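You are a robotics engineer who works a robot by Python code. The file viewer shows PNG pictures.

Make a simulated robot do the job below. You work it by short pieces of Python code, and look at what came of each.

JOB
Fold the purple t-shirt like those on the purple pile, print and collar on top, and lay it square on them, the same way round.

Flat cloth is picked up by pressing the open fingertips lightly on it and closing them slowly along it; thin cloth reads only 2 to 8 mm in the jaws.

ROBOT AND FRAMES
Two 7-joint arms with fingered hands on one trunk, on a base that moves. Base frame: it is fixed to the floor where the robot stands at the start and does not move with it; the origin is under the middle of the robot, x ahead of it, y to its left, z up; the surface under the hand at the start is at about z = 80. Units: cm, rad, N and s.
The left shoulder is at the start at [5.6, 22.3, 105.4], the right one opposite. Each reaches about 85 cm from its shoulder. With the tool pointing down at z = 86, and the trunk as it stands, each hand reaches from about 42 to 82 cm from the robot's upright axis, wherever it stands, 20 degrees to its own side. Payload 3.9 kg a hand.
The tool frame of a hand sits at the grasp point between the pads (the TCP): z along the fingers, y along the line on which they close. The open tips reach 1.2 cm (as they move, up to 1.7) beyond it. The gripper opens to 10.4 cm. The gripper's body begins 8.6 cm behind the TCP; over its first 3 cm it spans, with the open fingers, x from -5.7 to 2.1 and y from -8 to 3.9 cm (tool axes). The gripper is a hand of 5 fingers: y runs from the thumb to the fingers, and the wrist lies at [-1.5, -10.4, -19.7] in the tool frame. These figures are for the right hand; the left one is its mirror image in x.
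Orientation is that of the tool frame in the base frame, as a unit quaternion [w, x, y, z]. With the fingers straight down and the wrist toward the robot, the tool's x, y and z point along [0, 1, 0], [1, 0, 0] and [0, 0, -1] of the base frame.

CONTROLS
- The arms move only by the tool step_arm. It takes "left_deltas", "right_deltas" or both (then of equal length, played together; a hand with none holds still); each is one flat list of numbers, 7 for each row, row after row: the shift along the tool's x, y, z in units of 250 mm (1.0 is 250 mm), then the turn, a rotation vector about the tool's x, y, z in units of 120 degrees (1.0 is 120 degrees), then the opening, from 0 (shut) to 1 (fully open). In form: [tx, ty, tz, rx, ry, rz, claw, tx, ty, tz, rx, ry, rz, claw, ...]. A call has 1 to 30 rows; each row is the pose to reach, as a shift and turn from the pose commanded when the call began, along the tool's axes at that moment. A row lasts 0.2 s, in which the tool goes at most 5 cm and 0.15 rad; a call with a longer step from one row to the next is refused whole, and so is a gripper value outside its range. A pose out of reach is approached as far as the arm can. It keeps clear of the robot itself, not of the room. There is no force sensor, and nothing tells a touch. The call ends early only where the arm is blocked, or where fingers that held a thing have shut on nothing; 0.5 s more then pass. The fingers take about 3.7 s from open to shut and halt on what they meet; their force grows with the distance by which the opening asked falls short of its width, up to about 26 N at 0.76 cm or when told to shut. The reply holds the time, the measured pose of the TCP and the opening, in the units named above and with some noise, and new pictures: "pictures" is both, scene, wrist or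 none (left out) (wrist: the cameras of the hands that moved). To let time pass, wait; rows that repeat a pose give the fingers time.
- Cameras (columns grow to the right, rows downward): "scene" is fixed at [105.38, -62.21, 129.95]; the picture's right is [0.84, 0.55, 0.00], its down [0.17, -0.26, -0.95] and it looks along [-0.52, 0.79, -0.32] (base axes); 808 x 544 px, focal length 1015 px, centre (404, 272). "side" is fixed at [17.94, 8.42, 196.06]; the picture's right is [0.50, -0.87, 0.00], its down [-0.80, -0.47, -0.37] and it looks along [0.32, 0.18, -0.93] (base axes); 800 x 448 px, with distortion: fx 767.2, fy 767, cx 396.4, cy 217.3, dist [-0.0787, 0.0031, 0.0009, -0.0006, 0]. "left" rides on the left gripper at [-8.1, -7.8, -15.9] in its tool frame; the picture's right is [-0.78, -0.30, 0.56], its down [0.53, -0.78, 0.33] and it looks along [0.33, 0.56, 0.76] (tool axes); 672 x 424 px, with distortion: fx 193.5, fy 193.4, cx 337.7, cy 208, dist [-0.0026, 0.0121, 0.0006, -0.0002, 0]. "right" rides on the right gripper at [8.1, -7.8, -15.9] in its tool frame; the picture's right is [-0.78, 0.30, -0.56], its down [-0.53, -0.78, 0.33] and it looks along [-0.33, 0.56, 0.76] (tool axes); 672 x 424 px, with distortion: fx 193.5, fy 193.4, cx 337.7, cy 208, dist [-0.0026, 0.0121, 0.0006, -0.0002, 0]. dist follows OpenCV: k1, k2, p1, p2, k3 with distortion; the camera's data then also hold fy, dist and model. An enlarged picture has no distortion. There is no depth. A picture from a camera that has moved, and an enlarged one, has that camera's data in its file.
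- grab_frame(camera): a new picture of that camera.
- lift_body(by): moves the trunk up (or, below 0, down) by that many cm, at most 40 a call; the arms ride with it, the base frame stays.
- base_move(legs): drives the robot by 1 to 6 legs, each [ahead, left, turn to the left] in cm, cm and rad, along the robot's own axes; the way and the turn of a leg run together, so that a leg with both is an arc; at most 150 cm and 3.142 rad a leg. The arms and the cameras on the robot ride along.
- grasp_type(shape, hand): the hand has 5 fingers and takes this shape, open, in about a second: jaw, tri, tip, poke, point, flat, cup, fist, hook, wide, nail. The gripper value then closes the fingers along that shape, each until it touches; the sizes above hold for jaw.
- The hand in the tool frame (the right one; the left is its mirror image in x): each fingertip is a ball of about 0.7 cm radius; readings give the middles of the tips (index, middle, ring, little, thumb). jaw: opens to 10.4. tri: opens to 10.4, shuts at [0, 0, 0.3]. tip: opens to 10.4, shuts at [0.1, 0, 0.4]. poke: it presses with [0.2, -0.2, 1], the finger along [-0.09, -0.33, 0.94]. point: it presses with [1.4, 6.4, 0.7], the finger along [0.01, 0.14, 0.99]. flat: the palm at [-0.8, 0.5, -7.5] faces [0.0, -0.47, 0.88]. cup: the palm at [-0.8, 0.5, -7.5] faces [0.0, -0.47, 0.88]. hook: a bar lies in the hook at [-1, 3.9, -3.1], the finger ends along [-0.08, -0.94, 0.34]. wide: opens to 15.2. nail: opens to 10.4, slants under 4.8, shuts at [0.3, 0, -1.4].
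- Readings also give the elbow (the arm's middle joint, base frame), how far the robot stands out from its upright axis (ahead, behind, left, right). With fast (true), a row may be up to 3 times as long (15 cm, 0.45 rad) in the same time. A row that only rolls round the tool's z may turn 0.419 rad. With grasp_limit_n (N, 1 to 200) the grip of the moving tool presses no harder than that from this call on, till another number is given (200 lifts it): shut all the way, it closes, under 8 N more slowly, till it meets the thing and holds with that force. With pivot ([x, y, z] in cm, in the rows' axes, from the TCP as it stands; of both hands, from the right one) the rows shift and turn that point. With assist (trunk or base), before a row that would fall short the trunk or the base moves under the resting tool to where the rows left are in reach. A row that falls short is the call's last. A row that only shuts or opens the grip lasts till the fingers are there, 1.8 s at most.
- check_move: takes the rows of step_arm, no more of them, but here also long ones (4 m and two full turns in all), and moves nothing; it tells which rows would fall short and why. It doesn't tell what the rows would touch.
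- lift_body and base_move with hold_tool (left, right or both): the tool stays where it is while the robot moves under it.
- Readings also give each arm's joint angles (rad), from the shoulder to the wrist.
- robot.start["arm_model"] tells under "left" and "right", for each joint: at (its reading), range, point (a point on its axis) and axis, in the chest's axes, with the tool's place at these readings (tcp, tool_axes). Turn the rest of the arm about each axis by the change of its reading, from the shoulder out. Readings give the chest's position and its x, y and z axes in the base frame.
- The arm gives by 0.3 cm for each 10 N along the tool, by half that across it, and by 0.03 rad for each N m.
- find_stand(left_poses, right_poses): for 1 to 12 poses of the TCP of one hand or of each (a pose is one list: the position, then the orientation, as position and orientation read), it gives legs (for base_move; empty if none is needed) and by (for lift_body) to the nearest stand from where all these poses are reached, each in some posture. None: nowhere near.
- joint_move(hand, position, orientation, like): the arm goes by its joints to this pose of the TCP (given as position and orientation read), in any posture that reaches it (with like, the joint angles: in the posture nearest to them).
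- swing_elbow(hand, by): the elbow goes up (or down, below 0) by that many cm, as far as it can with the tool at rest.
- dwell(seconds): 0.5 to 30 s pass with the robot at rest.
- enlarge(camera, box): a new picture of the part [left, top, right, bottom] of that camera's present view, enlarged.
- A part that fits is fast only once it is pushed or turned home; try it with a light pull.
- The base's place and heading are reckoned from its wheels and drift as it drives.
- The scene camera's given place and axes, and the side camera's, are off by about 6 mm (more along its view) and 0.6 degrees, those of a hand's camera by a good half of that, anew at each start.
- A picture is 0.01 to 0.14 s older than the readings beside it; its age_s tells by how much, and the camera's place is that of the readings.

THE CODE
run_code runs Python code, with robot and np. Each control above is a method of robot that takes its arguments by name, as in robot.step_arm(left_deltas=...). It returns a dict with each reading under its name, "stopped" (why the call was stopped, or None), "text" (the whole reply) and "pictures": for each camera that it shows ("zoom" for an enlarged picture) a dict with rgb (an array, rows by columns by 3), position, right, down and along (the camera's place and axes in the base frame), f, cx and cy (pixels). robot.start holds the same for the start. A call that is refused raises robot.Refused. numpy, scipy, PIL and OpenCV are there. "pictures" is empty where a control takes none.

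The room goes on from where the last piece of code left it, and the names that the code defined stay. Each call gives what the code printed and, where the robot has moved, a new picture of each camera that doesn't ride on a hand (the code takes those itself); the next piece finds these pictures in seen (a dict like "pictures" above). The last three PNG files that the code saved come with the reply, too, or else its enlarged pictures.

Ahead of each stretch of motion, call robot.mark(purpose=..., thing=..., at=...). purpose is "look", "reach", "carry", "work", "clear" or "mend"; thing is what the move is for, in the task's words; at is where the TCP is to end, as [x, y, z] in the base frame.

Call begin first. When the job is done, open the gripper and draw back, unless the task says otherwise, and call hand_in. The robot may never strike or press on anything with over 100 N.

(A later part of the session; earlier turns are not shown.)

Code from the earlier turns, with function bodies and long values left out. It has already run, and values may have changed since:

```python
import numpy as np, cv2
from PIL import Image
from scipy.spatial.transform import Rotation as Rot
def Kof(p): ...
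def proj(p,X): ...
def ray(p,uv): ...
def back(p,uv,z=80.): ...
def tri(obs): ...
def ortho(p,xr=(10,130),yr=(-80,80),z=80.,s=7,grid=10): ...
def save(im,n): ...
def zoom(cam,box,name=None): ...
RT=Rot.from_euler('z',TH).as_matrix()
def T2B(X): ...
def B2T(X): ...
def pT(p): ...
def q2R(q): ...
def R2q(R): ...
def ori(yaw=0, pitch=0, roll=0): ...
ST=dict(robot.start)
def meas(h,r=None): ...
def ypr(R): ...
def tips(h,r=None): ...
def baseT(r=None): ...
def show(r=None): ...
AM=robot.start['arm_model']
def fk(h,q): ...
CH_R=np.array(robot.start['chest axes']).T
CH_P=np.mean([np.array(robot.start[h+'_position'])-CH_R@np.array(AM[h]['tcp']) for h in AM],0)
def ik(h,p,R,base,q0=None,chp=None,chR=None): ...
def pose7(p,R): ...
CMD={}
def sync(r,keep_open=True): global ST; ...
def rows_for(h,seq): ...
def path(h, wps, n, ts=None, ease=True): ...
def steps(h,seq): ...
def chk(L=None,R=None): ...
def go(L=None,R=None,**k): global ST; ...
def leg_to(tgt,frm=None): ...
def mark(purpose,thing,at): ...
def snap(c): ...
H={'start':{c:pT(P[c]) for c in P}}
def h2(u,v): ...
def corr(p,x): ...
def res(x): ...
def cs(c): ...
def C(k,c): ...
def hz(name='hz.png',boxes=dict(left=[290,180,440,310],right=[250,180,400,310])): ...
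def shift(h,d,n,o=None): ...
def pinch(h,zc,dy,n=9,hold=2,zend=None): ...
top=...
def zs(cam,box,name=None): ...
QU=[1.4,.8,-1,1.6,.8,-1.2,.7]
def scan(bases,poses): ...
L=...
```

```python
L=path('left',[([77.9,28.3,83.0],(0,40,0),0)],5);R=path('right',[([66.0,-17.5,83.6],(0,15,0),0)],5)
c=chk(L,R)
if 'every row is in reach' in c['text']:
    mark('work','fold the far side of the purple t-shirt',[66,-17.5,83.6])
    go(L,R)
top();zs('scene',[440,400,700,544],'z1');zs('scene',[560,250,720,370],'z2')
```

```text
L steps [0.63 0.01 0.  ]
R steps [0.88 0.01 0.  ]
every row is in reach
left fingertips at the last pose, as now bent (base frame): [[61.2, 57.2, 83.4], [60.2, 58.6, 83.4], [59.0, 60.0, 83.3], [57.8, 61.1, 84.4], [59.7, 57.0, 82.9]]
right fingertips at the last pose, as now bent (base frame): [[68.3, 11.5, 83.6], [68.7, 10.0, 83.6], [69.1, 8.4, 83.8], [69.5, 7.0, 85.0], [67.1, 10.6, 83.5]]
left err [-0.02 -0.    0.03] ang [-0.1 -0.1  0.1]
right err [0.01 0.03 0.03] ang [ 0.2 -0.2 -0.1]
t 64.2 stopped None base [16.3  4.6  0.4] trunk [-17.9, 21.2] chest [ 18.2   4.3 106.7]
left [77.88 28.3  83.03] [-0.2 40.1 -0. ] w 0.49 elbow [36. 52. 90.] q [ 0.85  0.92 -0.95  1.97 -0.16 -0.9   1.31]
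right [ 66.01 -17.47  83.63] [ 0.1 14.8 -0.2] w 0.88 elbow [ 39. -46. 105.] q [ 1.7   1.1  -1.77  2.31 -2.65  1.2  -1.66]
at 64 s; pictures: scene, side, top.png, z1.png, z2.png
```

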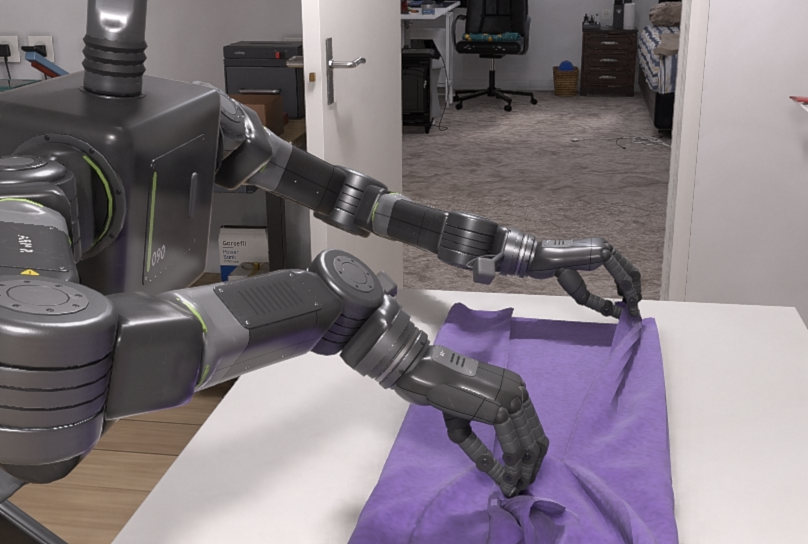

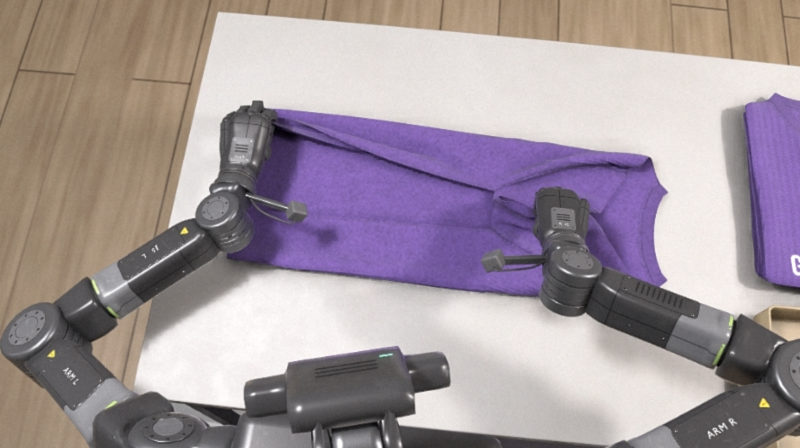

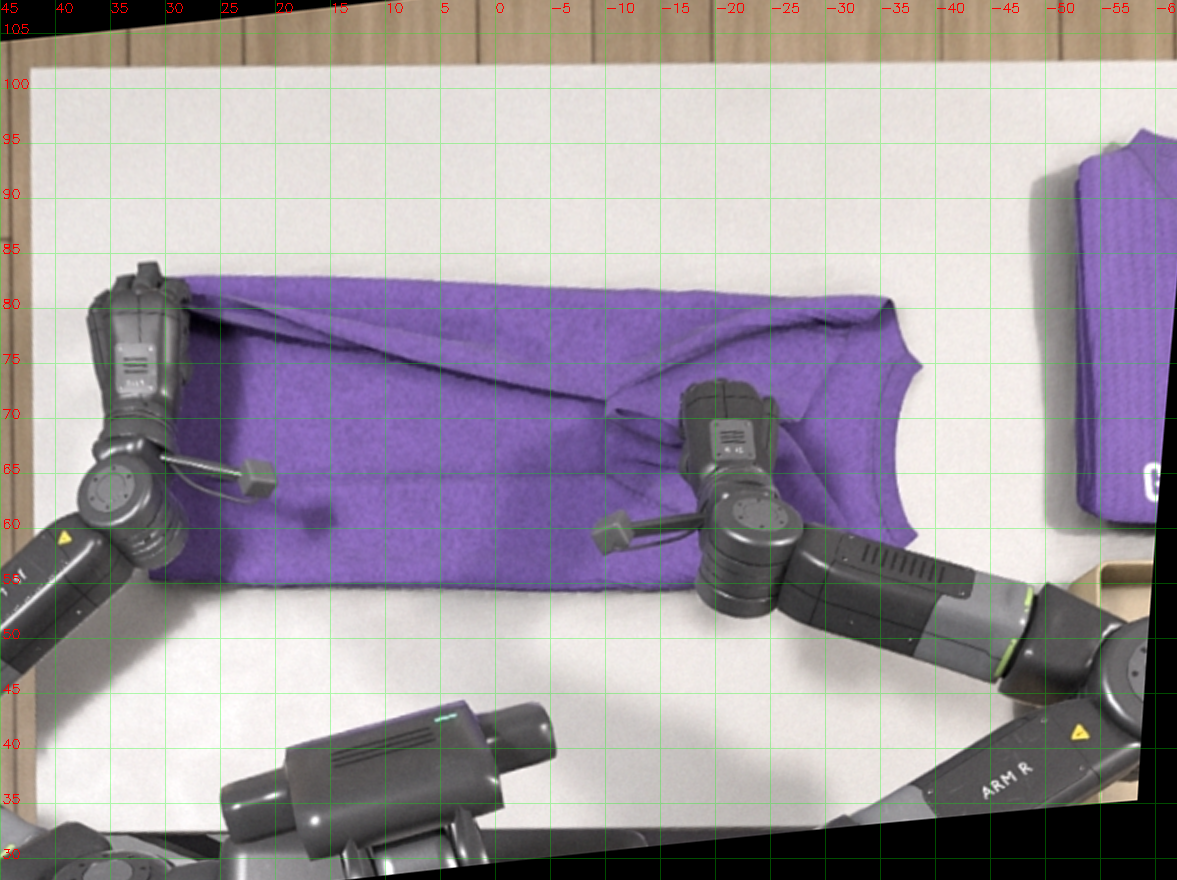

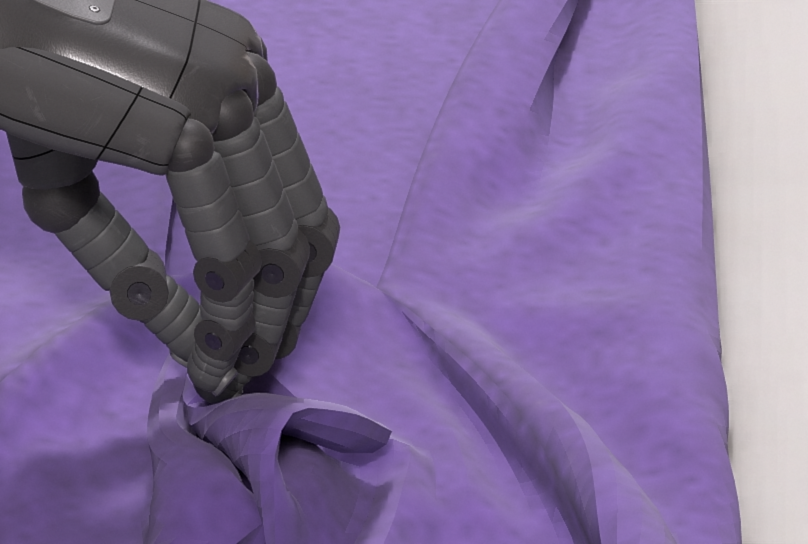

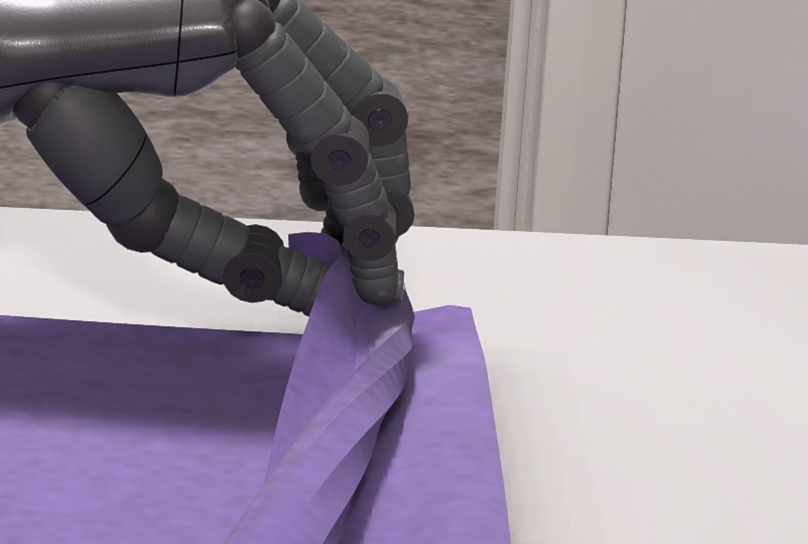

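```python
L=path('left',[([78,28.3,83.0],(0,31,0),1.8),([78.2,28.3,82.7],(0,15,0),3.2),([75.5,28.3,82.4],(0,6,0),3.2),([70.5,28.3,82.7],(0,3,0),3.2),([68.5,28.5,88],(0,0,0),3.2)],16,ts=[.22,.42,.6,.8,1])
R=path('right',[([65.9,-17.5,83.7],(0,13,0),1.8),([65.3,-17.5,84.2],(0,9,0),2.8),([64,-16.5,86.5],(0,4,0),3.2),([63.5,-14,92],(0,0,0),3.2)],16,ts=[.22,.42,.65,1])
c=chk(L,R)
if 'every row is in reach' in c['text']:
    mark('clear','far side of the purple t-shirt',[63.5,-14,92])
    go(L,R)
    top();zs('scene',[400,400,700,544],'z1');hz(boxes=dict(left=[230,60,560,330],right=[160,120,490,390]))
```

```text
L steps [2.15 0.11 0.66]
R steps [1.12 0.03 0.46]
every row is in reach
left fingertips at the last pose, as now bent (base frame): [[52.5, 53.6, 87.5], [51.5, 55.0, 87.7], [50.4, 56.4, 88.0], [49.9, 57.8, 89.2], [50.9, 53.4, 88.0]]
right fingertips at the last pose, as now bent (base frame): [[64.5, 13.7, 91.7], [65.0, 12.2, 91.7], [65.5, 10.6, 92.0], [66.1, 9.3, 93.2], [63.4, 12.8, 92.0]]
left err [-0.04 -0.04  0.01] ang [-0.2 -0.1 -0. ]
right err [-0.    0.05  0.04] ang [-0.3 -0.2 -0. ]
t 67.9 stopped None base [16.3  4.6  0.4] trunk [-17.9, 21.2] chest [ 18.2   4.3 106.7]
left [68.46 28.46 88.01] [ 0.   0.2 -0.1] w 3.22 elbow [40. 53. 98.] q [ 1.29  0.97 -0.96  2.05  0.93 -1.49  0.92]
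right [ 63.5  -13.95  92.04] [ 0.   0.3 -0.2] w 3.28 elbow [ 42. -44. 110.] q [ 1.94  0.97 -1.6   2.23 -2.02  1.42 -1.83]
at 68 s; pictures: scene, side, top.png, z1.png, hz.png
```

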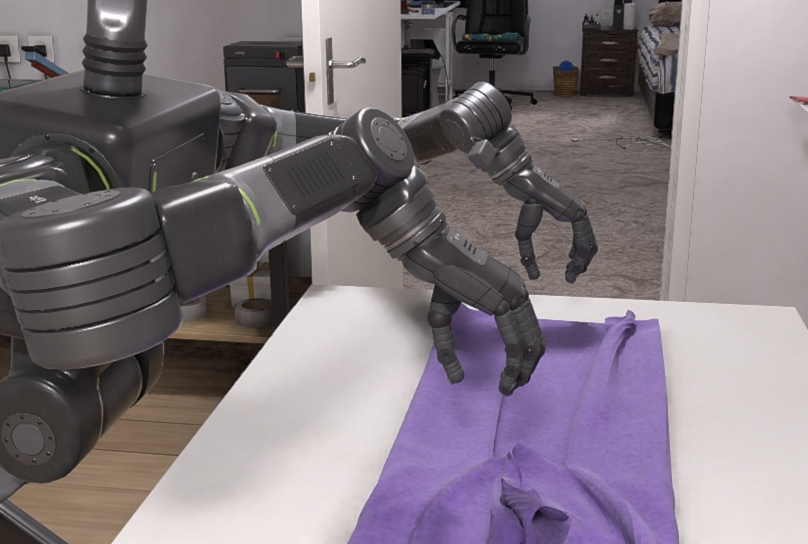

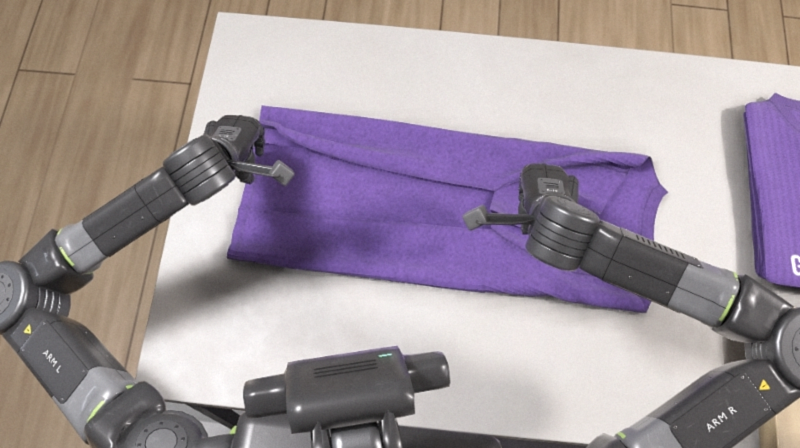

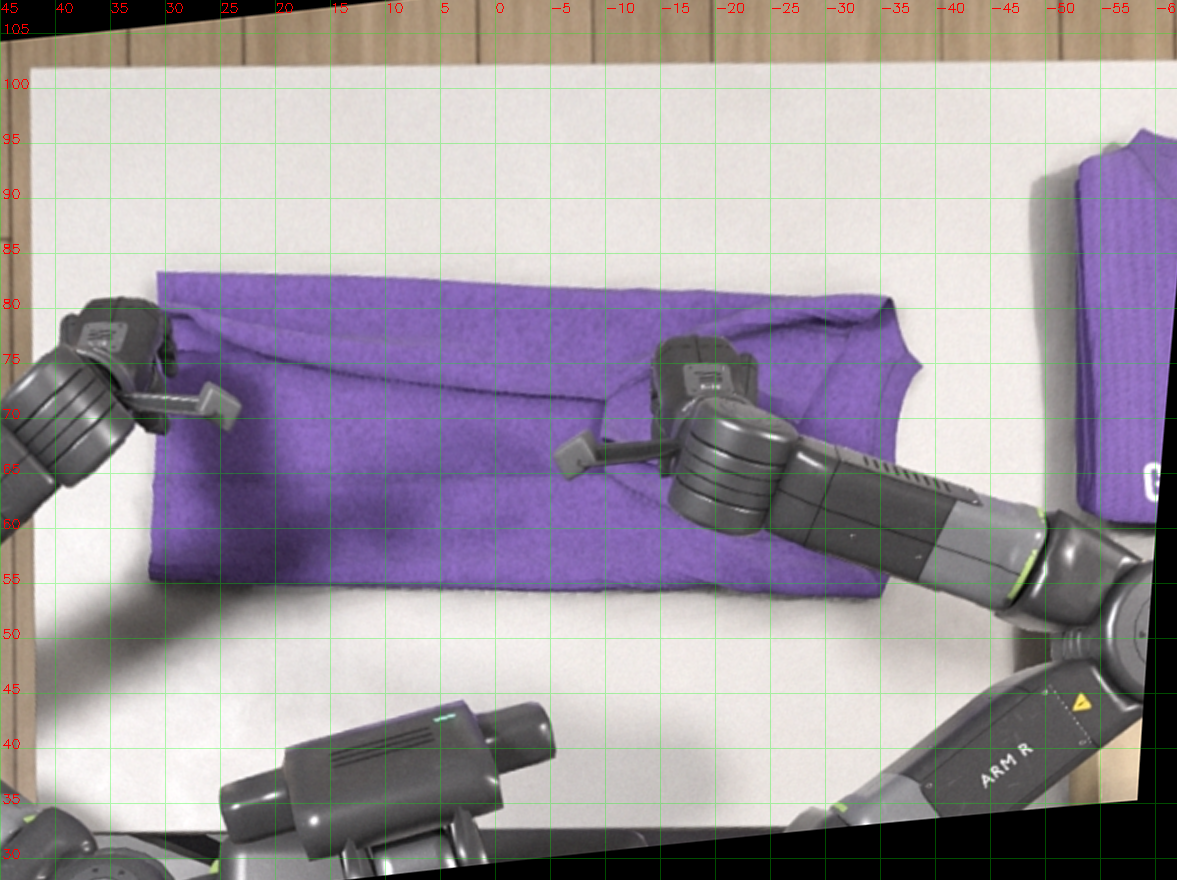

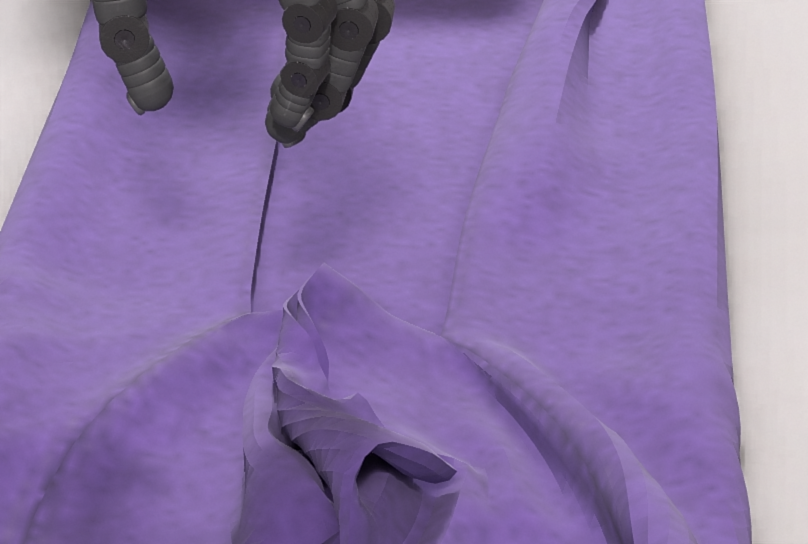

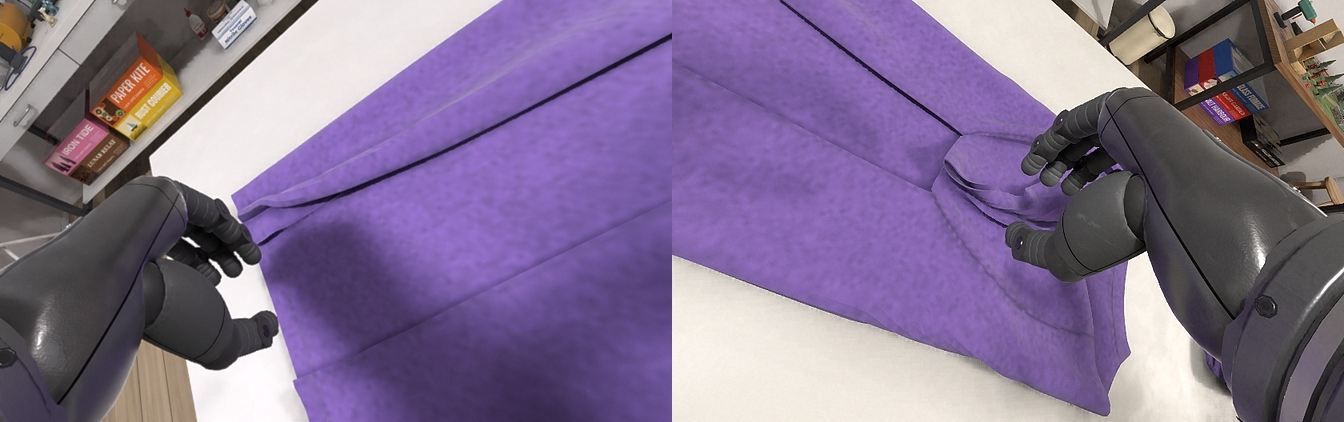

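```python
A_=zs('scene',[450,430,620,544],'z1');B_=zs('right',[270,170,400,260],'z2');C_=zs('scene',[560,280,700,374],'z3')
print(ST['text'])
```

```text
time_s: 67.9
left_position: [51.15, 53.67, 88.01]
left_orientation: [0.002, 0.546, 0.838, 0.001]
left_gripper_width: 3.22
left_shape: jaw
left_fingertips: [[-0.57, 2.35, 0.47], [1.1, 2.3, 0.36], [2.71, 2.24, 0.07], [4.14, 2.46, -1.22], [-0.05, -2.27, 0.34]]
left_joint angles: [1.288, 0.974, -0.965, 2.053, 0.929, -1.494, 0.916]
left_elbow: [15.3, 64.6, 98.1]
right_position: [63.73, 12.86, 92.04]
right_orientation: [0.003, 0.546, 0.838, 0.001]
right_gripper_width: 3.28
right_shape: jaw
right_fingertips: [[0.62, 2.26, 0.37], [-1.09, 2.33, 0.45], [-2.65, 2.41, 0.04], [-4.34, 2.64, -1.18], [0.06, -2.42, 0.32]]
right_joint angles: [1.944, 0.967, -1.604, 2.232, -2.018, 1.422, -1.834]
right_elbow: [56.1, -23.0, 109.7]
left joints allow a turn about the tool's z of: [3.665, -2.269]
right joints allow a turn about the tool's z of: [5.411, -0.698]
trunk travel left (down, up): [-17.9, 21.2]
robot x, y, heading: [13.02, 10.75, 0.422]
stands out: [58.0, 42.0, 56.0, 54.0]
chest position: [14.89, 11.29, 106.72]
chest axes: [[0.9011, 0.4023, -0.1621], [-0.4077, 0.9131, -0.0002], [0.1479, 0.0663, 0.9868]]
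at 68 s; pictures: z1.png, z2.png, z3.png
```

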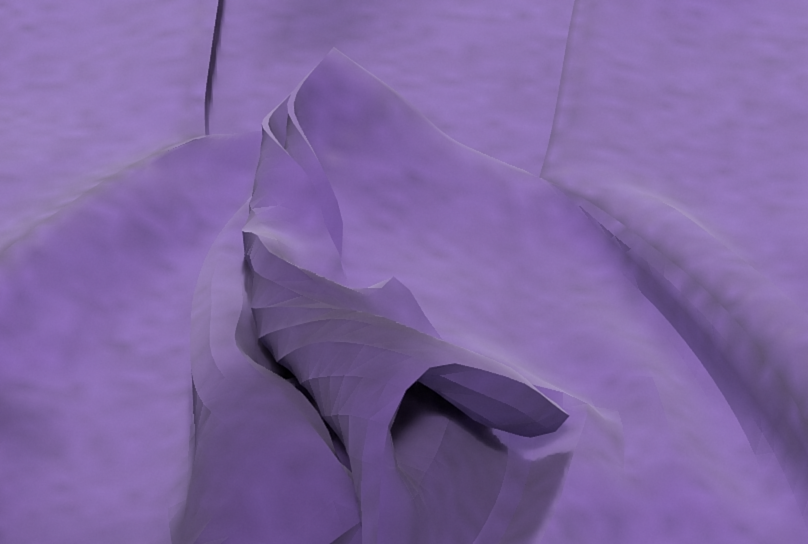

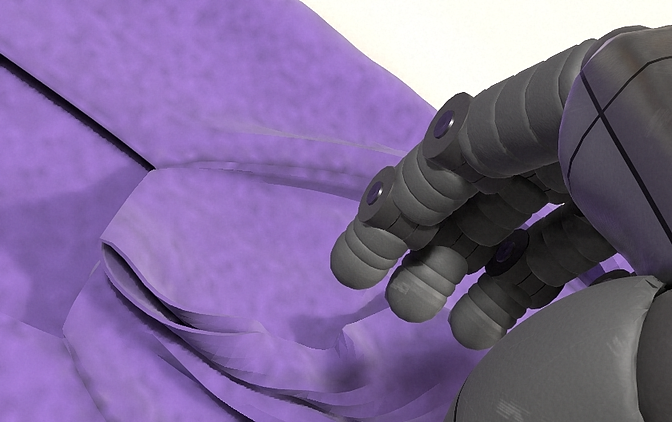

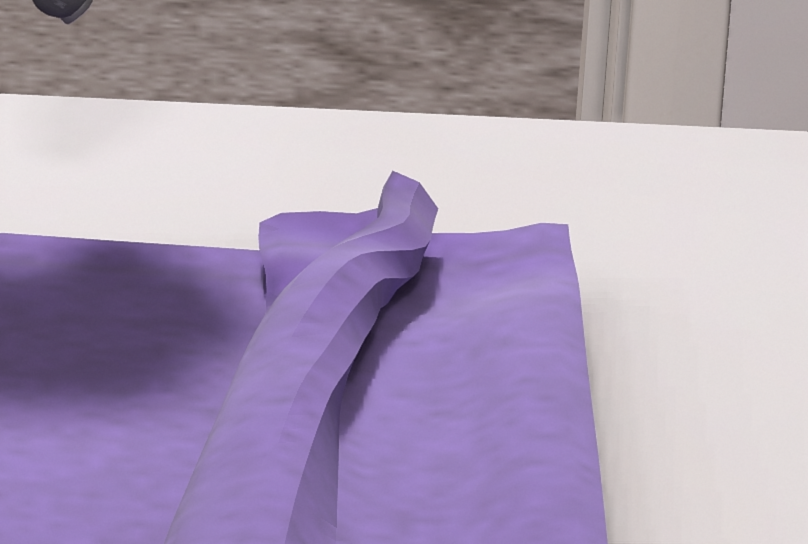

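```python
def crop(p,box,s,name):
    im=Image.fromarray(p['rgb']).crop(box);im.resize((im.width*s,im.height*s),Image.LANCZOS).save(name)
crop(H['h1']['right'],(290,280,490,424),6,'z1.png');crop(H['b1']['right'],(340,320,490,410),8,'z2.png')
# front plane view a=33
def front(p,a,lr=(-110,-20),zr=(0,85),s=8):
    ls=np.arange(lr[1],lr[0],-1/s);zz=np.arange(zr[1],zr[0],-1/s);Zg,Lg=np.meshgrid(zz,ls,indexing='ij')
    uv=proj(p,np.c_[np.full(Zg.size,a),Lg.ravel(),Zg.ravel()]).astype(np.float32)
    im=cv2.remap(p['rgb'],uv[:,0].reshape(Zg.shape),uv[:,1].reshape(Zg.shape),cv2.INTER_CUBIC).copy()
    for l in range(lr[0],lr[1],10):
        c=int((lr[1]-l)*s);cv2.line(im,(c,0),(c,im.shape[0]),(0,255,0),1);cv2.putText(im,str(l),(c,12),0,.45,(255,0,0),1)
    return im
save(np.hstack([front(C('h1','right'),33.5),front(C('h1','right'),29.7)]),'o.png')
```

```text
at 68 s; pictures: z1.png, z2.png, o.png
```

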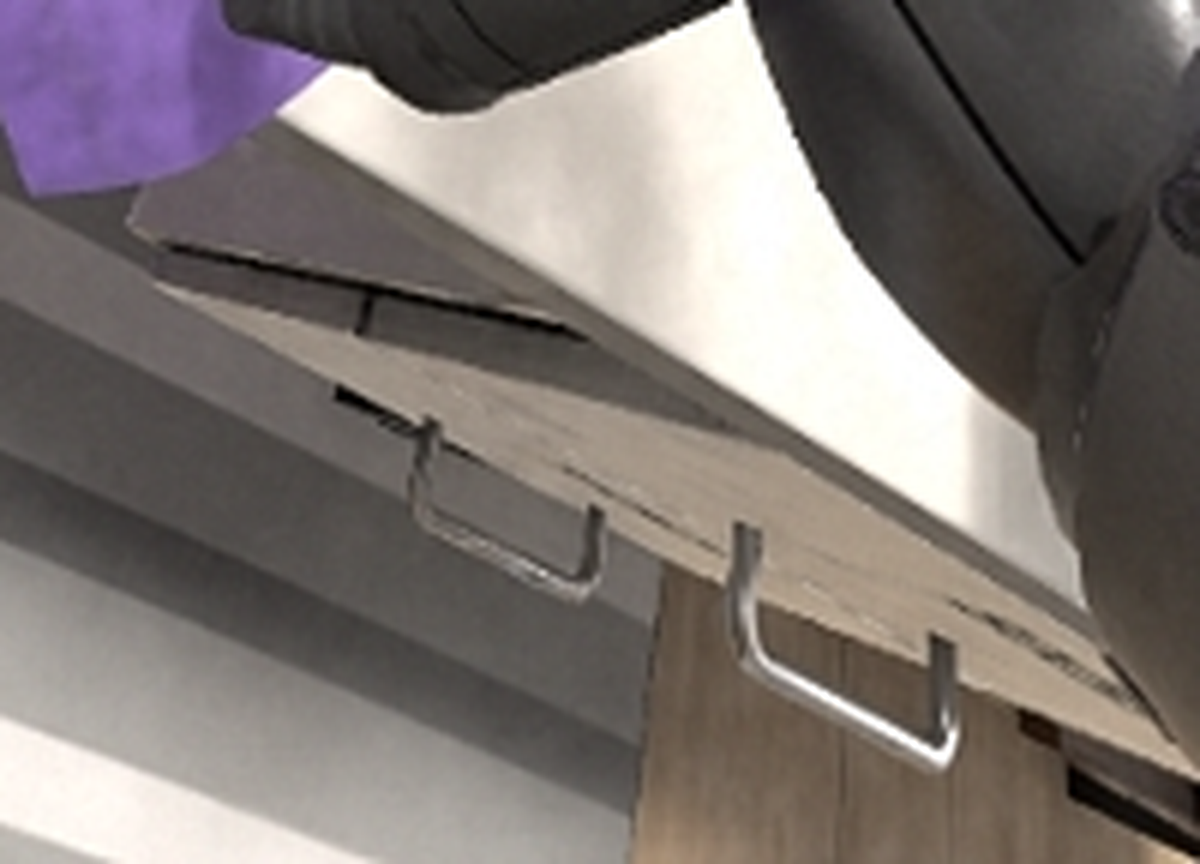

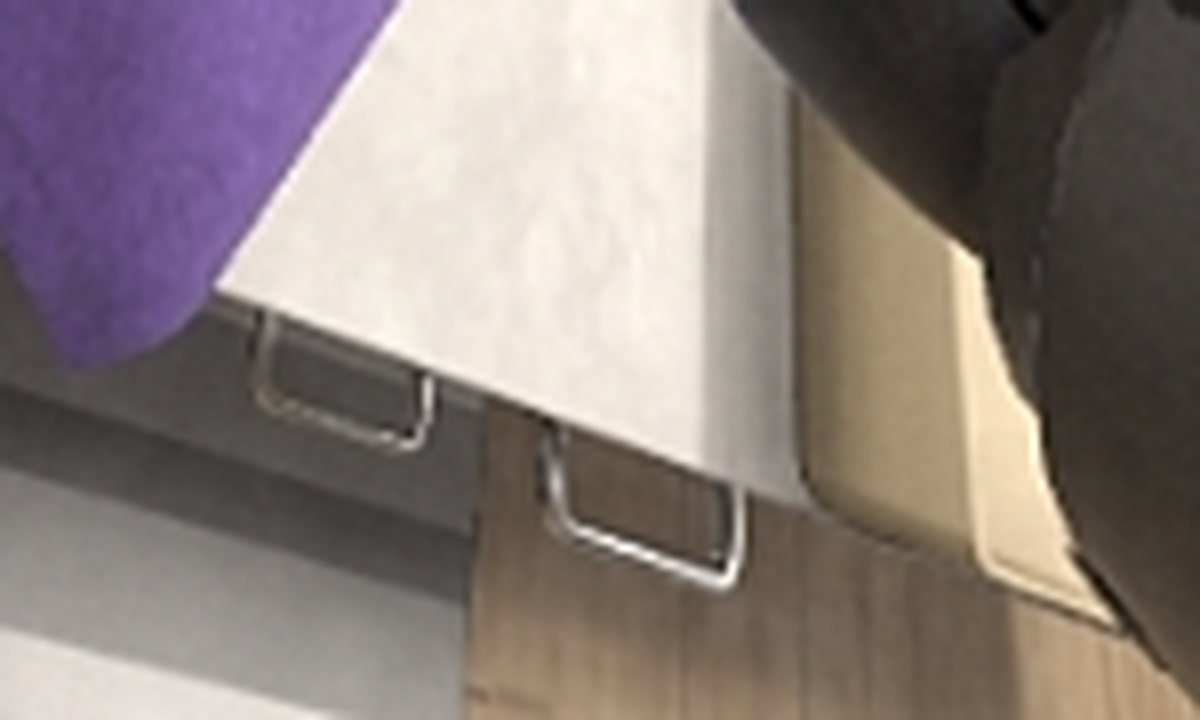

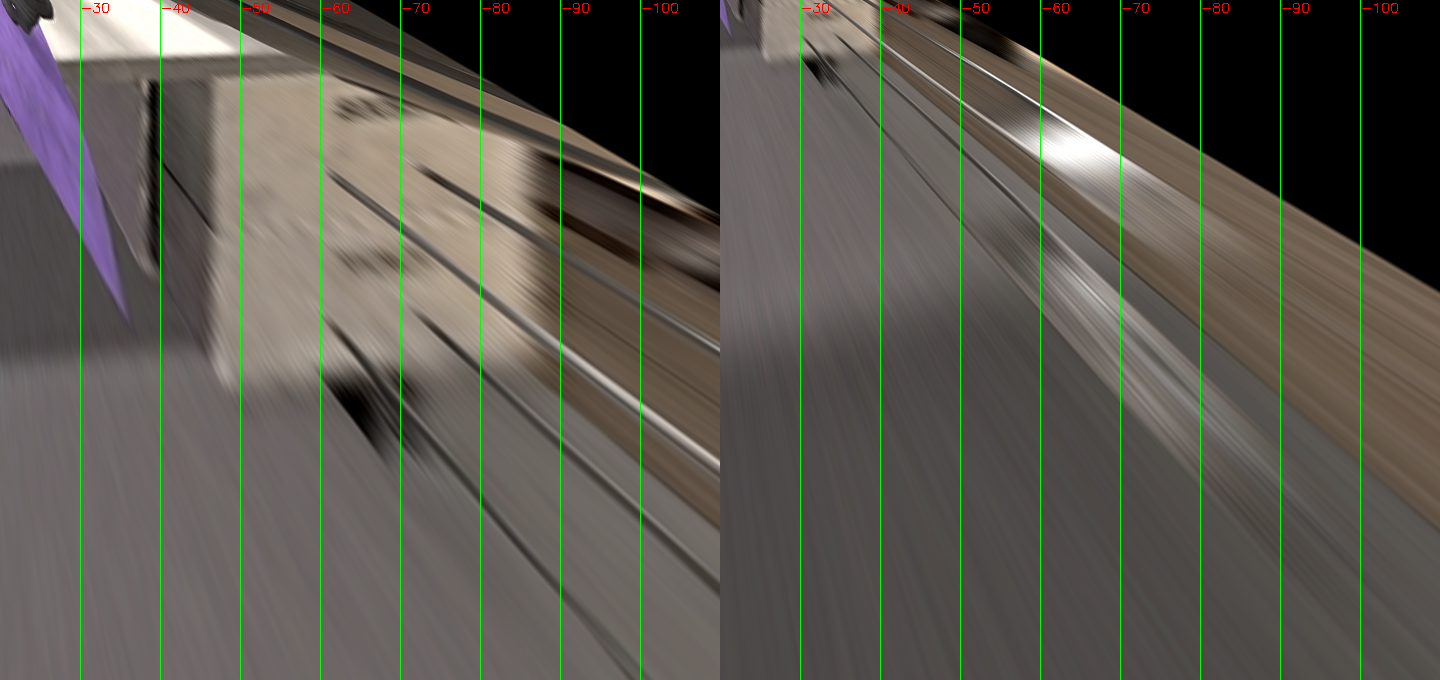

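```python
print('right leg foot',back(C('h1','right'),[(345.8,346.2)],1.).round(1))
CH_P2=CH_P+[2.0,0,.2]
def scan(bases,poses,dz=0):
    for base in bases:
        print(base)
        for h,p,o in poses:
            q,e,el=ik(h,p,ori(*o),base,q0=QU,chp=CH_P2+[0,0,dz]);print(f'   {h[0]} {p} {o}: e{e:.1f} q {np.round(q,1)} el {el.round(0)}')
scan([[16,2,30],[16,-2,40]],[('left',[58,28.5,81.5],(-90,0)),('right',[81,28.5,81.5],(90,0)),('left',[57.5,10,98],(-90,-10)),('right',[80.5,10,98],(90,10)),('left',[57,0,84],(-90,-35)),('right',[80,0,84],(90,35)),('left',[57,29,82],(90,-15)),('left',[57,29,82],(70,-15))])
```

```text
right leg foot [[ 35.9 -88.2   1. ]]
[16, 2, 30]
   l [58, 28.5, 81.5] (-90, 0): e0.0 q [ 1.3  0.4 -1.   1.4  1.7 -1.6 -1.2] el [31. 47. 94.]
   r [81, 28.5, 81.5] (90, 0): e0.0 q [ 1.4  0.2 -0.9  0.8  1.3 -1.2 -0.7] el [63. -5. 97.]
   l [57.5, 10, 98] (-90, -10): e0.0 q [ 1.6 -0.1 -1.   1.4  1.7 -1.7 -0.6] el [ 41.  36. 104.]
   r [80.5, 10, 98] (90, 10): e0.0 q [ 1.4  0.8 -0.6  1.4  1.6 -1.5 -0.6] el [ 65. -22.  99.]
   l [57, 0, 84] (-90, -35): e2.2 q [ 1.7 -0.4 -1.6  1.4  1.6 -1.5 -0.4] el [ 44.  27. 106.]
   r [80, 0, 84] (90, 35): e0.0 q [ 0.6  1.1 -0.4  1.4  2.3 -1.  -1.3] el [ 55. -35.  93.]
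   l [57, 29, 82] (90, -15): e0.0 q [ 1.6  0.3 -1.4  1.7  1.1 -2.   2.4] el [ 35.  46. 101.]
   l [57, 29, 82] (70, -15): e0.0 q [ 1.4  0.3 -1.3  1.8  1.  -2.   2. ] el [33. 46. 98.]
[16, -2, 40]
   l [58, 28.5, 81.5] (-90, 0): e0.0 q [ 1.4  0.1 -1.1  1.1  1.7 -1.7 -1.4] el [30. 40. 96.]
   r [81, 28.5, 81.5] (90, 0): e0.0 q [ 1.3  0.4 -0.9  1.   1.3 -1.2 -0.6] el [66. -7. 96.]
   l [57.5, 10, 98] (-90, -10): e0.0 q [ 1.6 -0.2 -1.   1.3  1.6 -1.8 -0.8] el [ 37.  32. 105.]
   r [80.5, 10, 98] (90, 10): e0.0 q [ 1.3  1.  -0.7  1.5  1.7 -1.4 -0.5] el [ 67. -25. 101.]
   l [57, 0, 84] (-90, -35): e4.0 q [ 1.7 -0.4 -1.6  1.4  1.6 -1.4 -0.5] el [ 39.  28. 106.]
   r [80, 0, 84] (90, 35): e0.0 q [ 0.2  1.3 -0.1  1.6  2.5 -0.9 -1.4] el [ 58. -38.  97.]
   l [57, 29, 82] (90, -15): e0.0 q [ 1.5  0.1 -1.4  1.5  1.  -2.   2.1] el [31. 41. 99.]
   l [57, 29, 82] (70, -15): e0.0 q [ 1.4  0.1 -1.2  1.6  0.8 -2.   1.7] el [29. 40. 95.]
at 68 s; pictures: none, as the robot has not moved
```

```python
scan([[17,-4,28]],[('left',[58,28.5,81.5],(-90,0)),('right',[80.5,28.5,81.5],(90,0)),('right',[80,26,94],(90,0)),('left',[57.5,12,97],(-90,-10)),('right',[80.3,12,97],(90,10)),('left',[57,6,84],(-90,-30)),('right',[80,6,84],(90,35))])
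def simj(h,q0,q1,base):
    Rb=Rot.from_euler('z',base[2],degrees=True).as_matrix();Cc=Rb@CH_R;c=Rb@CH_P2+[base[0],base[1],0]
    for u in np.linspace(0,1,9):
        p,R,pts=fk(h,np.array(q0)*(1-u)+np.array(q1)*u);p=Cc@p+c;R=Cc@R
        print(round(u,2),'tcp',p.round(0),'cam',(p+R@np.array([8.1,-7.8,-15.9])).round(0),'wrist',(Cc@pts[6]+c).round(0),'elbow',(Cc@pts[3]+c).round(0))
q1,e,_=ik('right',[80,24,94],ori(90,0),[17,-4,28],q0=QU,chp=CH_P2);print(q1,e)
simj('right',ST['right_joint angles'],q1,[17,-4,28])
```

```text
[17, -4, 28]
   l [58, 28.5, 81.5] (-90, 0): e0.0 q [ 1.3  0.5 -0.9  1.4  1.7 -1.7 -1.3] el [30. 43. 94.]
   r [80.5, 28.5, 81.5] (90, 0): e0.0 q [ 1.5 -0.1 -0.8  0.4  1.2 -1.2 -0.8] el [ 60.  -3. 101.]
   r [80, 26, 94] (90, 0): e0.0 q [ 1.6  0.1 -0.8  0.7  1.3 -1.4 -0.6] el [ 63.  -7. 105.]
   l [57.5, 12, 97] (-90, -10): e0.0 q [ 1.5  0.1 -0.9  1.6  1.7 -1.8 -0.6] el [ 40.  36. 102.]
   r [80.3, 12, 97] (90, 10): e0.0 q [ 1.4  0.6 -0.7  1.3  1.5 -1.4 -0.5] el [ 66. -23. 100.]
   l [57, 6, 84] (-90, -30): e0.0 q [ 1.5 -0.  -1.3  1.6  1.4 -1.7 -0.5] el [42. 30. 99.]
   r [80, 6, 84] (90, 35): e0.0 q [ 0.9  0.8 -0.6  1.4  2.  -0.9 -1.1] el [ 59. -34.  90.]
[ 1.60447564  0.14516138 -0.85365802  0.79530048  1.30742443 -1.40051353
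 -0.56262334] 0.0006988075277935896
0.0 tcp [68.  1. 93.] cam [ 58.   5. 108.] wrist [ 63.  -3. 108.] elbow [ 63. -35. 111.]
0.12 tcp [62. 12. 97.] cam [ 61.   8. 116.] wrist [ 64.   1. 110.] elbow [ 65. -32. 111.]
0.25 tcp [ 59.  21. 108.] cam [ 67.  10. 122.] wrist [ 65.   6. 114.] elbow [ 66. -29. 110.]
0.38 tcp [ 63.  25. 122.] cam [ 75.  10. 124.] wrist [ 68.   9. 118.] elbow [ 66. -25. 109.]
0.5 tcp [ 75.  25. 130.] cam [ 82.   9. 121.] wrist [ 72.  11. 121.] elbow [ 67. -22. 108.]
0.62 tcp [ 89.  23. 128.] cam [ 84.  10. 115.] wrist [ 77.  12. 121.] elbow [ 66. -19. 107.]
0.75 tcp [ 96.  22. 116.] cam [ 81.  12. 109.] wrist [ 81.  14. 119.] elbow [ 66. -15. 106.]
0.88 tcp [ 92.  23. 102.] cam [ 75.  15. 108.] wrist [ 83.  15. 114.] elbow [ 65. -12. 105.]
1.0 tcp [80. 24. 94.] cam [ 72.  16. 110.] wrist [ 81.  17. 109.] elbow [ 64.  -9. 104.]
at 68 s; pictures: none, as the robot has not moved
```

```python
mark('reach','hem of the purple t-shirt',[80,28.5,85])
r=robot.lift_body(by=8);sync(r);show()
def chest_rel():
    b=baseT();Rb=Rot.from_euler('z',-b[2],degrees=True).as_matrix()
    CR=Rb@RT.T@np.array(ST['chest axes']).T
    cp=np.mean([Rb@(meas(h)[0]-[b[0],b[1],0])-CR@fk(h,ST[h+'_joint angles'])[0] for h in AM],0)
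    return cp,CR
CP,CR=chest_rel();print(CP.round(1),CR.round(3))
def scan(bases,poses,dz=0):
    for base in bases:
        print(base)
        for h,p,o in poses:
            q,e,el=ik(h,p,ori(*o),base,q0=QU,chp=CP+[0,0,dz],chR=CR);print(f'   {h[0]} {p} {o}: e{e:.1f} q {np.round(q,1)} el {el.round(0)}')
scan([[18,-1,28],[20,0,28]],[('left',[58,28.5,81.5],(-90,0)),('right',[80.5,28.5,81.5],(90,0)),('left',[57.5,12,95],(-90,-10)),('right',[80.3,12,95],(90,10)),('left',[57,5,84],(-90,-30)),('right',[80,5,84],(90,30))])
top()
```

```text
t 69.5 stopped None base [16.3  4.6  0.4] trunk [-25.9, 13.2] chest [ 15.4   4.3 115.1]
left [68.53 28.5  95.91] [-0.1 -0.2 -0.1] w 3.22 elbow [ 39.  49. 101.] q [ 1.    0.8  -0.69  1.94  0.8  -1.6   0.73]
right [ 63.58 -13.97  99.91] [ 0.   0.1 -0.2] w 3.28 elbow [ 41. -43. 113.] q [ 1.56  0.91 -1.31  2.13 -2.11  1.53 -1.97]
[ -1.8  -1.1 115.9] [[ 0.998  0.002  0.065]
 [-0.002  1.    -0.   ]
 [-0.065  0.     0.998]]
[18, -1, 28]
   l [58, 28.5, 81.5] (-90, 0): e0.0 q [ 1.1  0.4 -1.   1.2  1.6 -1.5 -1.4] el [ 29.  42. 100.]
   r [80.5, 28.5, 81.5] (90, 0): e1.0 q [ 1.4 -0.1 -1.   0.1  1.5 -1.  -1.1] el [ 57.  -0. 108.]
   l [57.5, 12, 95] (-90, -10): e0.0 q [ 1.4  0.1 -1.2  1.5  1.6 -1.6 -0.7] el [ 37.  37. 106.]
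   r [80.3, 12, 95] (90, 10): e0.0 q [ 1.2  0.6 -0.8  1.2  1.6 -1.2 -0.7] el [ 62. -23. 105.]
   l [57, 5, 84] (-90, -30): e0.0 q [ 1.3 -0.1 -1.4  1.4  1.2 -1.6 -0.6] el [ 40.  28. 104.]
   r [80, 5, 84] (90, 30): e0.0 q [ 0.8  0.8 -0.6  1.2  2.  -1.  -1.3] el [ 56. -31.  97.]
[20, 0, 28]
   l [58, 28.5, 81.5] (-90, 0): e0.0 q [ 1.1  0.4 -1.   1.3  1.6 -1.5 -1.3] el [30. 44. 99.]
   r [80.5, 28.5, 81.5] (90, 0): e0.0 q [ 1.3 -0.  -0.8  0.4  1.3 -1.1 -0.9] el [ 60.  -3. 105.]
   l [57.5, 12, 95] (-90, -10): e0.0 q [ 1.3  0.2 -1.1  1.6  1.5 -1.6 -0.7] el [ 39.  38. 105.]
   r [80.3, 12, 95] (90, 10): e0.0 q [ 1.1  0.7 -0.8  1.4  1.5 -1.2 -0.6] el [ 63. -24. 104.]
   l [57, 5, 84] (-90, -30): e0.0 q [ 1.3 -0.1 -1.5  1.5  1.2 -1.6 -0.5] el [ 42.  30. 104.]
   r [80, 5, 84] (90, 30): e0.0 q [ 0.7  0.8 -0.6  1.3  2.1 -0.9 -1.3] el [ 57. -32.  98.]
at 70 s; pictures: scene, side, top.png
```

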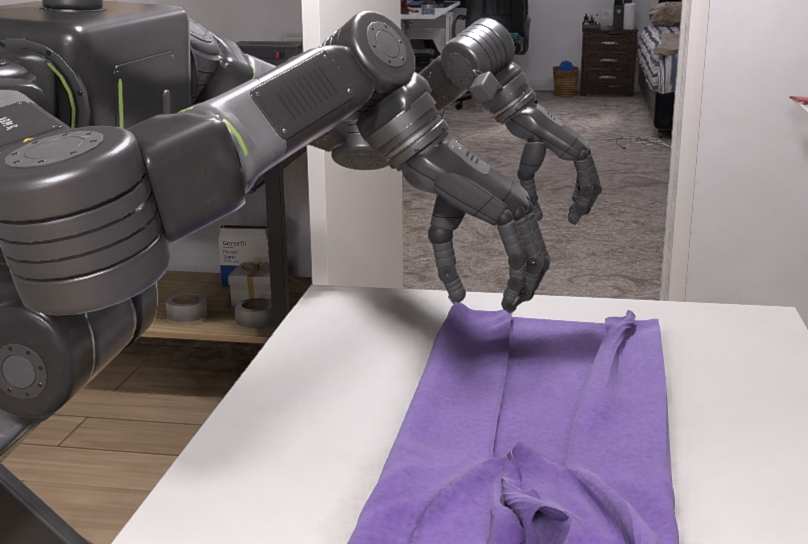

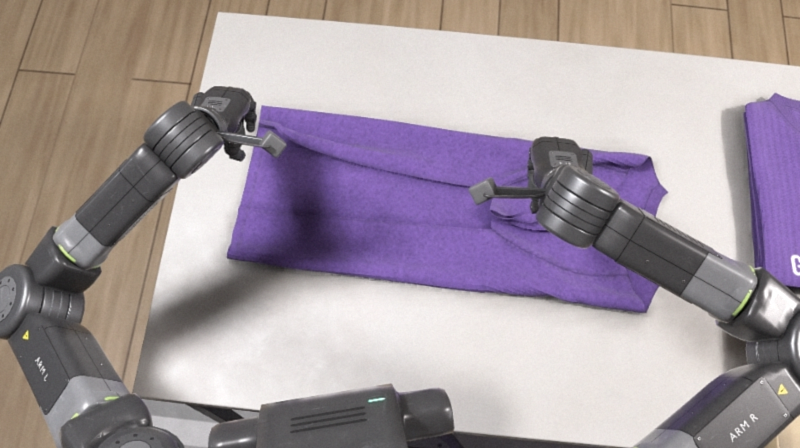

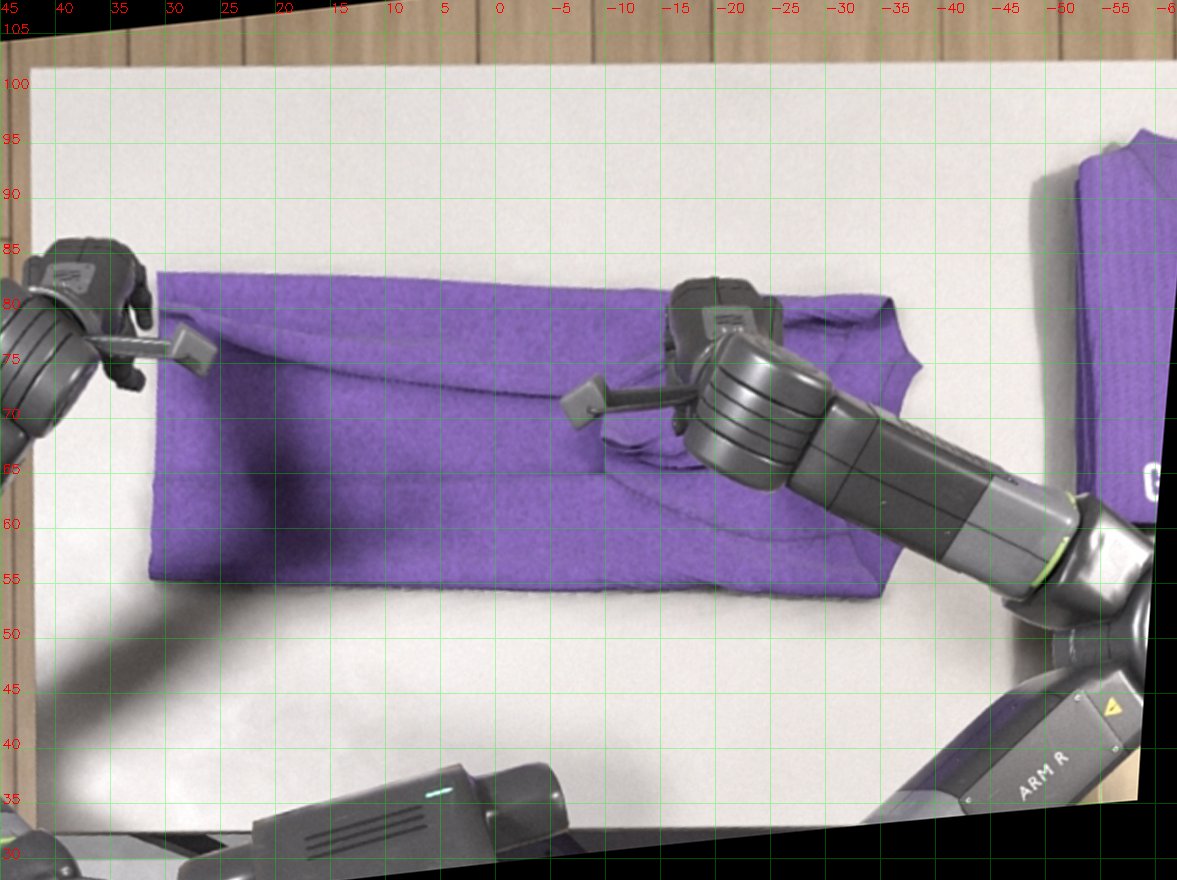

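```python
H['h5']={c:snap(c) for c in ['left','right','side','scene']};H['h5']['st']=ST
mark('reach','hem of the purple t-shirt',[80,27,92])
r=robot.base_move(legs=[leg_to([20.5,1,29])]);sync(r);show()
CP,CR=chest_rel()
tgt=np.array([79.5,24,94.]);q1,e,_=ik('right',tgt,ori(88,10),baseT(),q0=QU,chp=CP,chR=CR);print(q1.round(2),e)
try:
    pz=pose7(tgt,ori(88,10))
    r=robot.joint_move(hand='right',position=pz[:3],orientation=pz[3:],like=[float(x) for x in q1]);sync(r);show()
except robot.Refused as ex: print('refused',ex)
```

```text
t 71.5 stopped None base [20.7  0.7 28.9] trunk [-26.0, 13.2] chest [ 19.7   0.2 115.1]
left [54.74 46.93 96.02] [28.5  0.  -0.4] w 3.22 elbow [ 19.  51. 101.] q [ 1.    0.8  -0.69  1.94  0.8  -1.6   0.74]
right [ 70.76   7.24 100.03] [28.8  0.1 -0.2] w 3.28 elbow [ 65. -29. 113.] q [ 1.56  0.91 -1.3   2.13 -2.11  1.53 -1.97]
[ 1.22  0.44 -0.89  1.21  1.41 -1.11 -0.51] 0.00047955577692116954
t 77.2 stopped None base [20.7  0.7 28.9] trunk [-26.0, 13.2] chest [ 19.8   0.3 115.1]
left [54.76 46.97 96.02] [28.5  0.  -0.4] w 3.22 elbow [ 19.  51. 101.] q [ 1.    0.8  -0.69  1.94  0.8  -1.61  0.74]
right [79.47 24.04 93.99] [88.   9.9  0.1] w 3.3 elbow [ 65. -14. 103.] q [ 1.22  0.43 -0.87  1.21  1.39 -1.14 -0.5 ]
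at 77 s; pictures: scene, side
```

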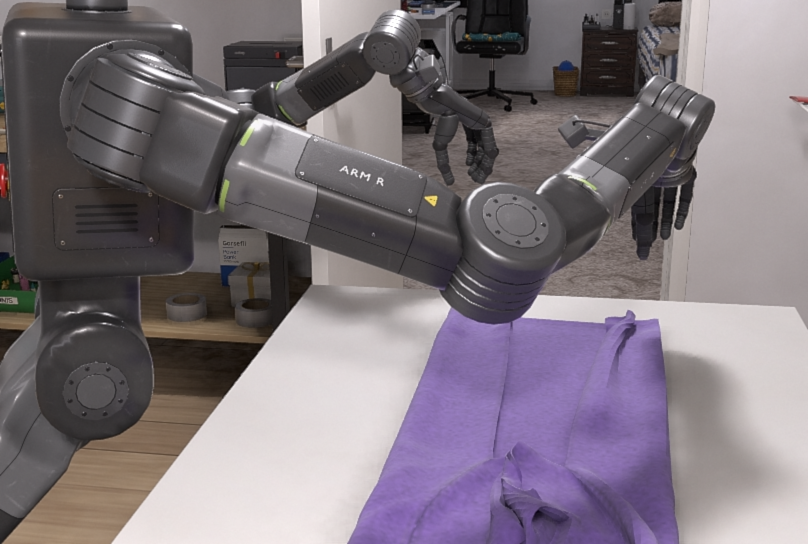

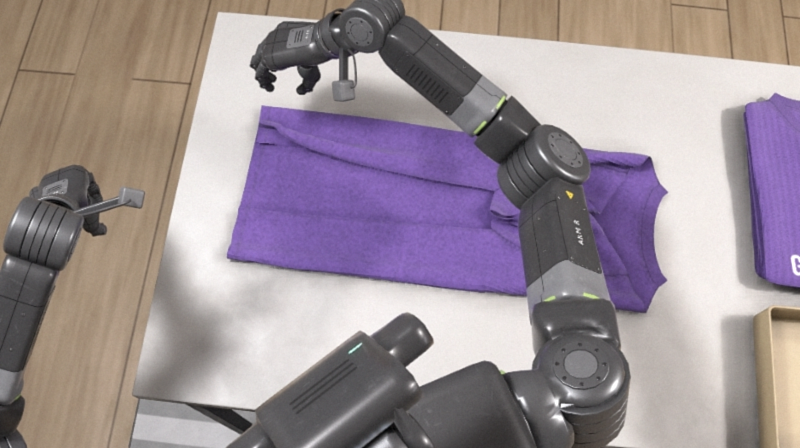

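```python
CMD['left']=(CMD['left'][0],CMD['left'][1],3.25);CMD['right']=(CMD['right'][0],CMD['right'][1],3.25)
L=path('left',[([57.5,33,91],(-55,0,0),4.2),([58.3,28.1,85.3],(-91,1.5,0),4.6)],21,ts=[.65,1])
R=path('right',[([80.7,27.5,85.3],(90,1.2,0),4.6)],21)
c=chk(L,R)
if 'every row is in reach' in c['text']:
    mark('reach','hem of the purple t-shirt',[80.7,27.5,85.3])
    go(L,R)
    H['h6']={c:snap(c) for c in ['left','right','side','scene']};H['h6']['st']=ST
    for h in ['left','right']: print(tips(h).round(2))
    a=ortho(C('h6','left'),(46,76),(12,42),z=80.4,s=22,grid=2);b=ortho(C('h6','right'),(62,92),(12,42),z=80.4,s=22,grid=2)
    save(np.hstack([a,b]),'o.png');hz(boxes=dict(left=[270,150,490,330],right=[200,150,420,330]))
```

```text
L steps [1.36 0.13 0.08]
R steps [0.57 0.01 0.08]
every row is in reach
left fingertips at the last pose, as now bent (base frame): [[42.4, 46.8, 84.9], [43.9, 47.5, 84.9], [45.5, 48.1, 85.3], [46.9, 48.5, 86.5], [41.1, 51.3, 84.9]]
right fingertips at the last pose, as now bent (base frame): [[61.3, 59.6, 85.0], [62.9, 60.3, 85.0], [64.3, 61.0, 85.4], [65.7, 61.8, 86.6], [63.8, 55.5, 85.0]]
left err [ 0.03  0.03 -0.06] ang [ 0.2 -0.1 -0. ]
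right err [ 0.06 -0.    0.01] ang [-0.   0.2 -0.1]
t 81.7 stopped None base [20.7  0.7 28.9] trunk [-26.0, 13.2] chest [ 19.9   0.3 115.1]
left [58.33 28.13 85.24] [-91.    1.3  -0.1] w 4.55 elbow [31. 44. 98.] q [ 1.05  0.37 -0.91  1.36  1.59 -1.64 -1.26]
right [80.76 27.5  85.31] [90.1  1.2  0.2] w 4.47 elbow [ 63.  -7. 103.] q [ 1.25  0.2  -0.94  0.78  1.34 -1.12 -0.72]
[[57.65 25.27 84.95]
 [59.32 25.13 84.89]
 [61.08 25.03 85.33]
 [62.61 24.93 86.46]
 [58.4  31.11 84.75]]
[[80.14 30.49 85.  ]
 [81.84 30.51 84.98]
 [83.64 30.53 85.38]
 [85.06 30.7  86.58]
 [80.8  24.42 84.98]]
at 82 s; pictures: scene, side, o.png, hz.png
```

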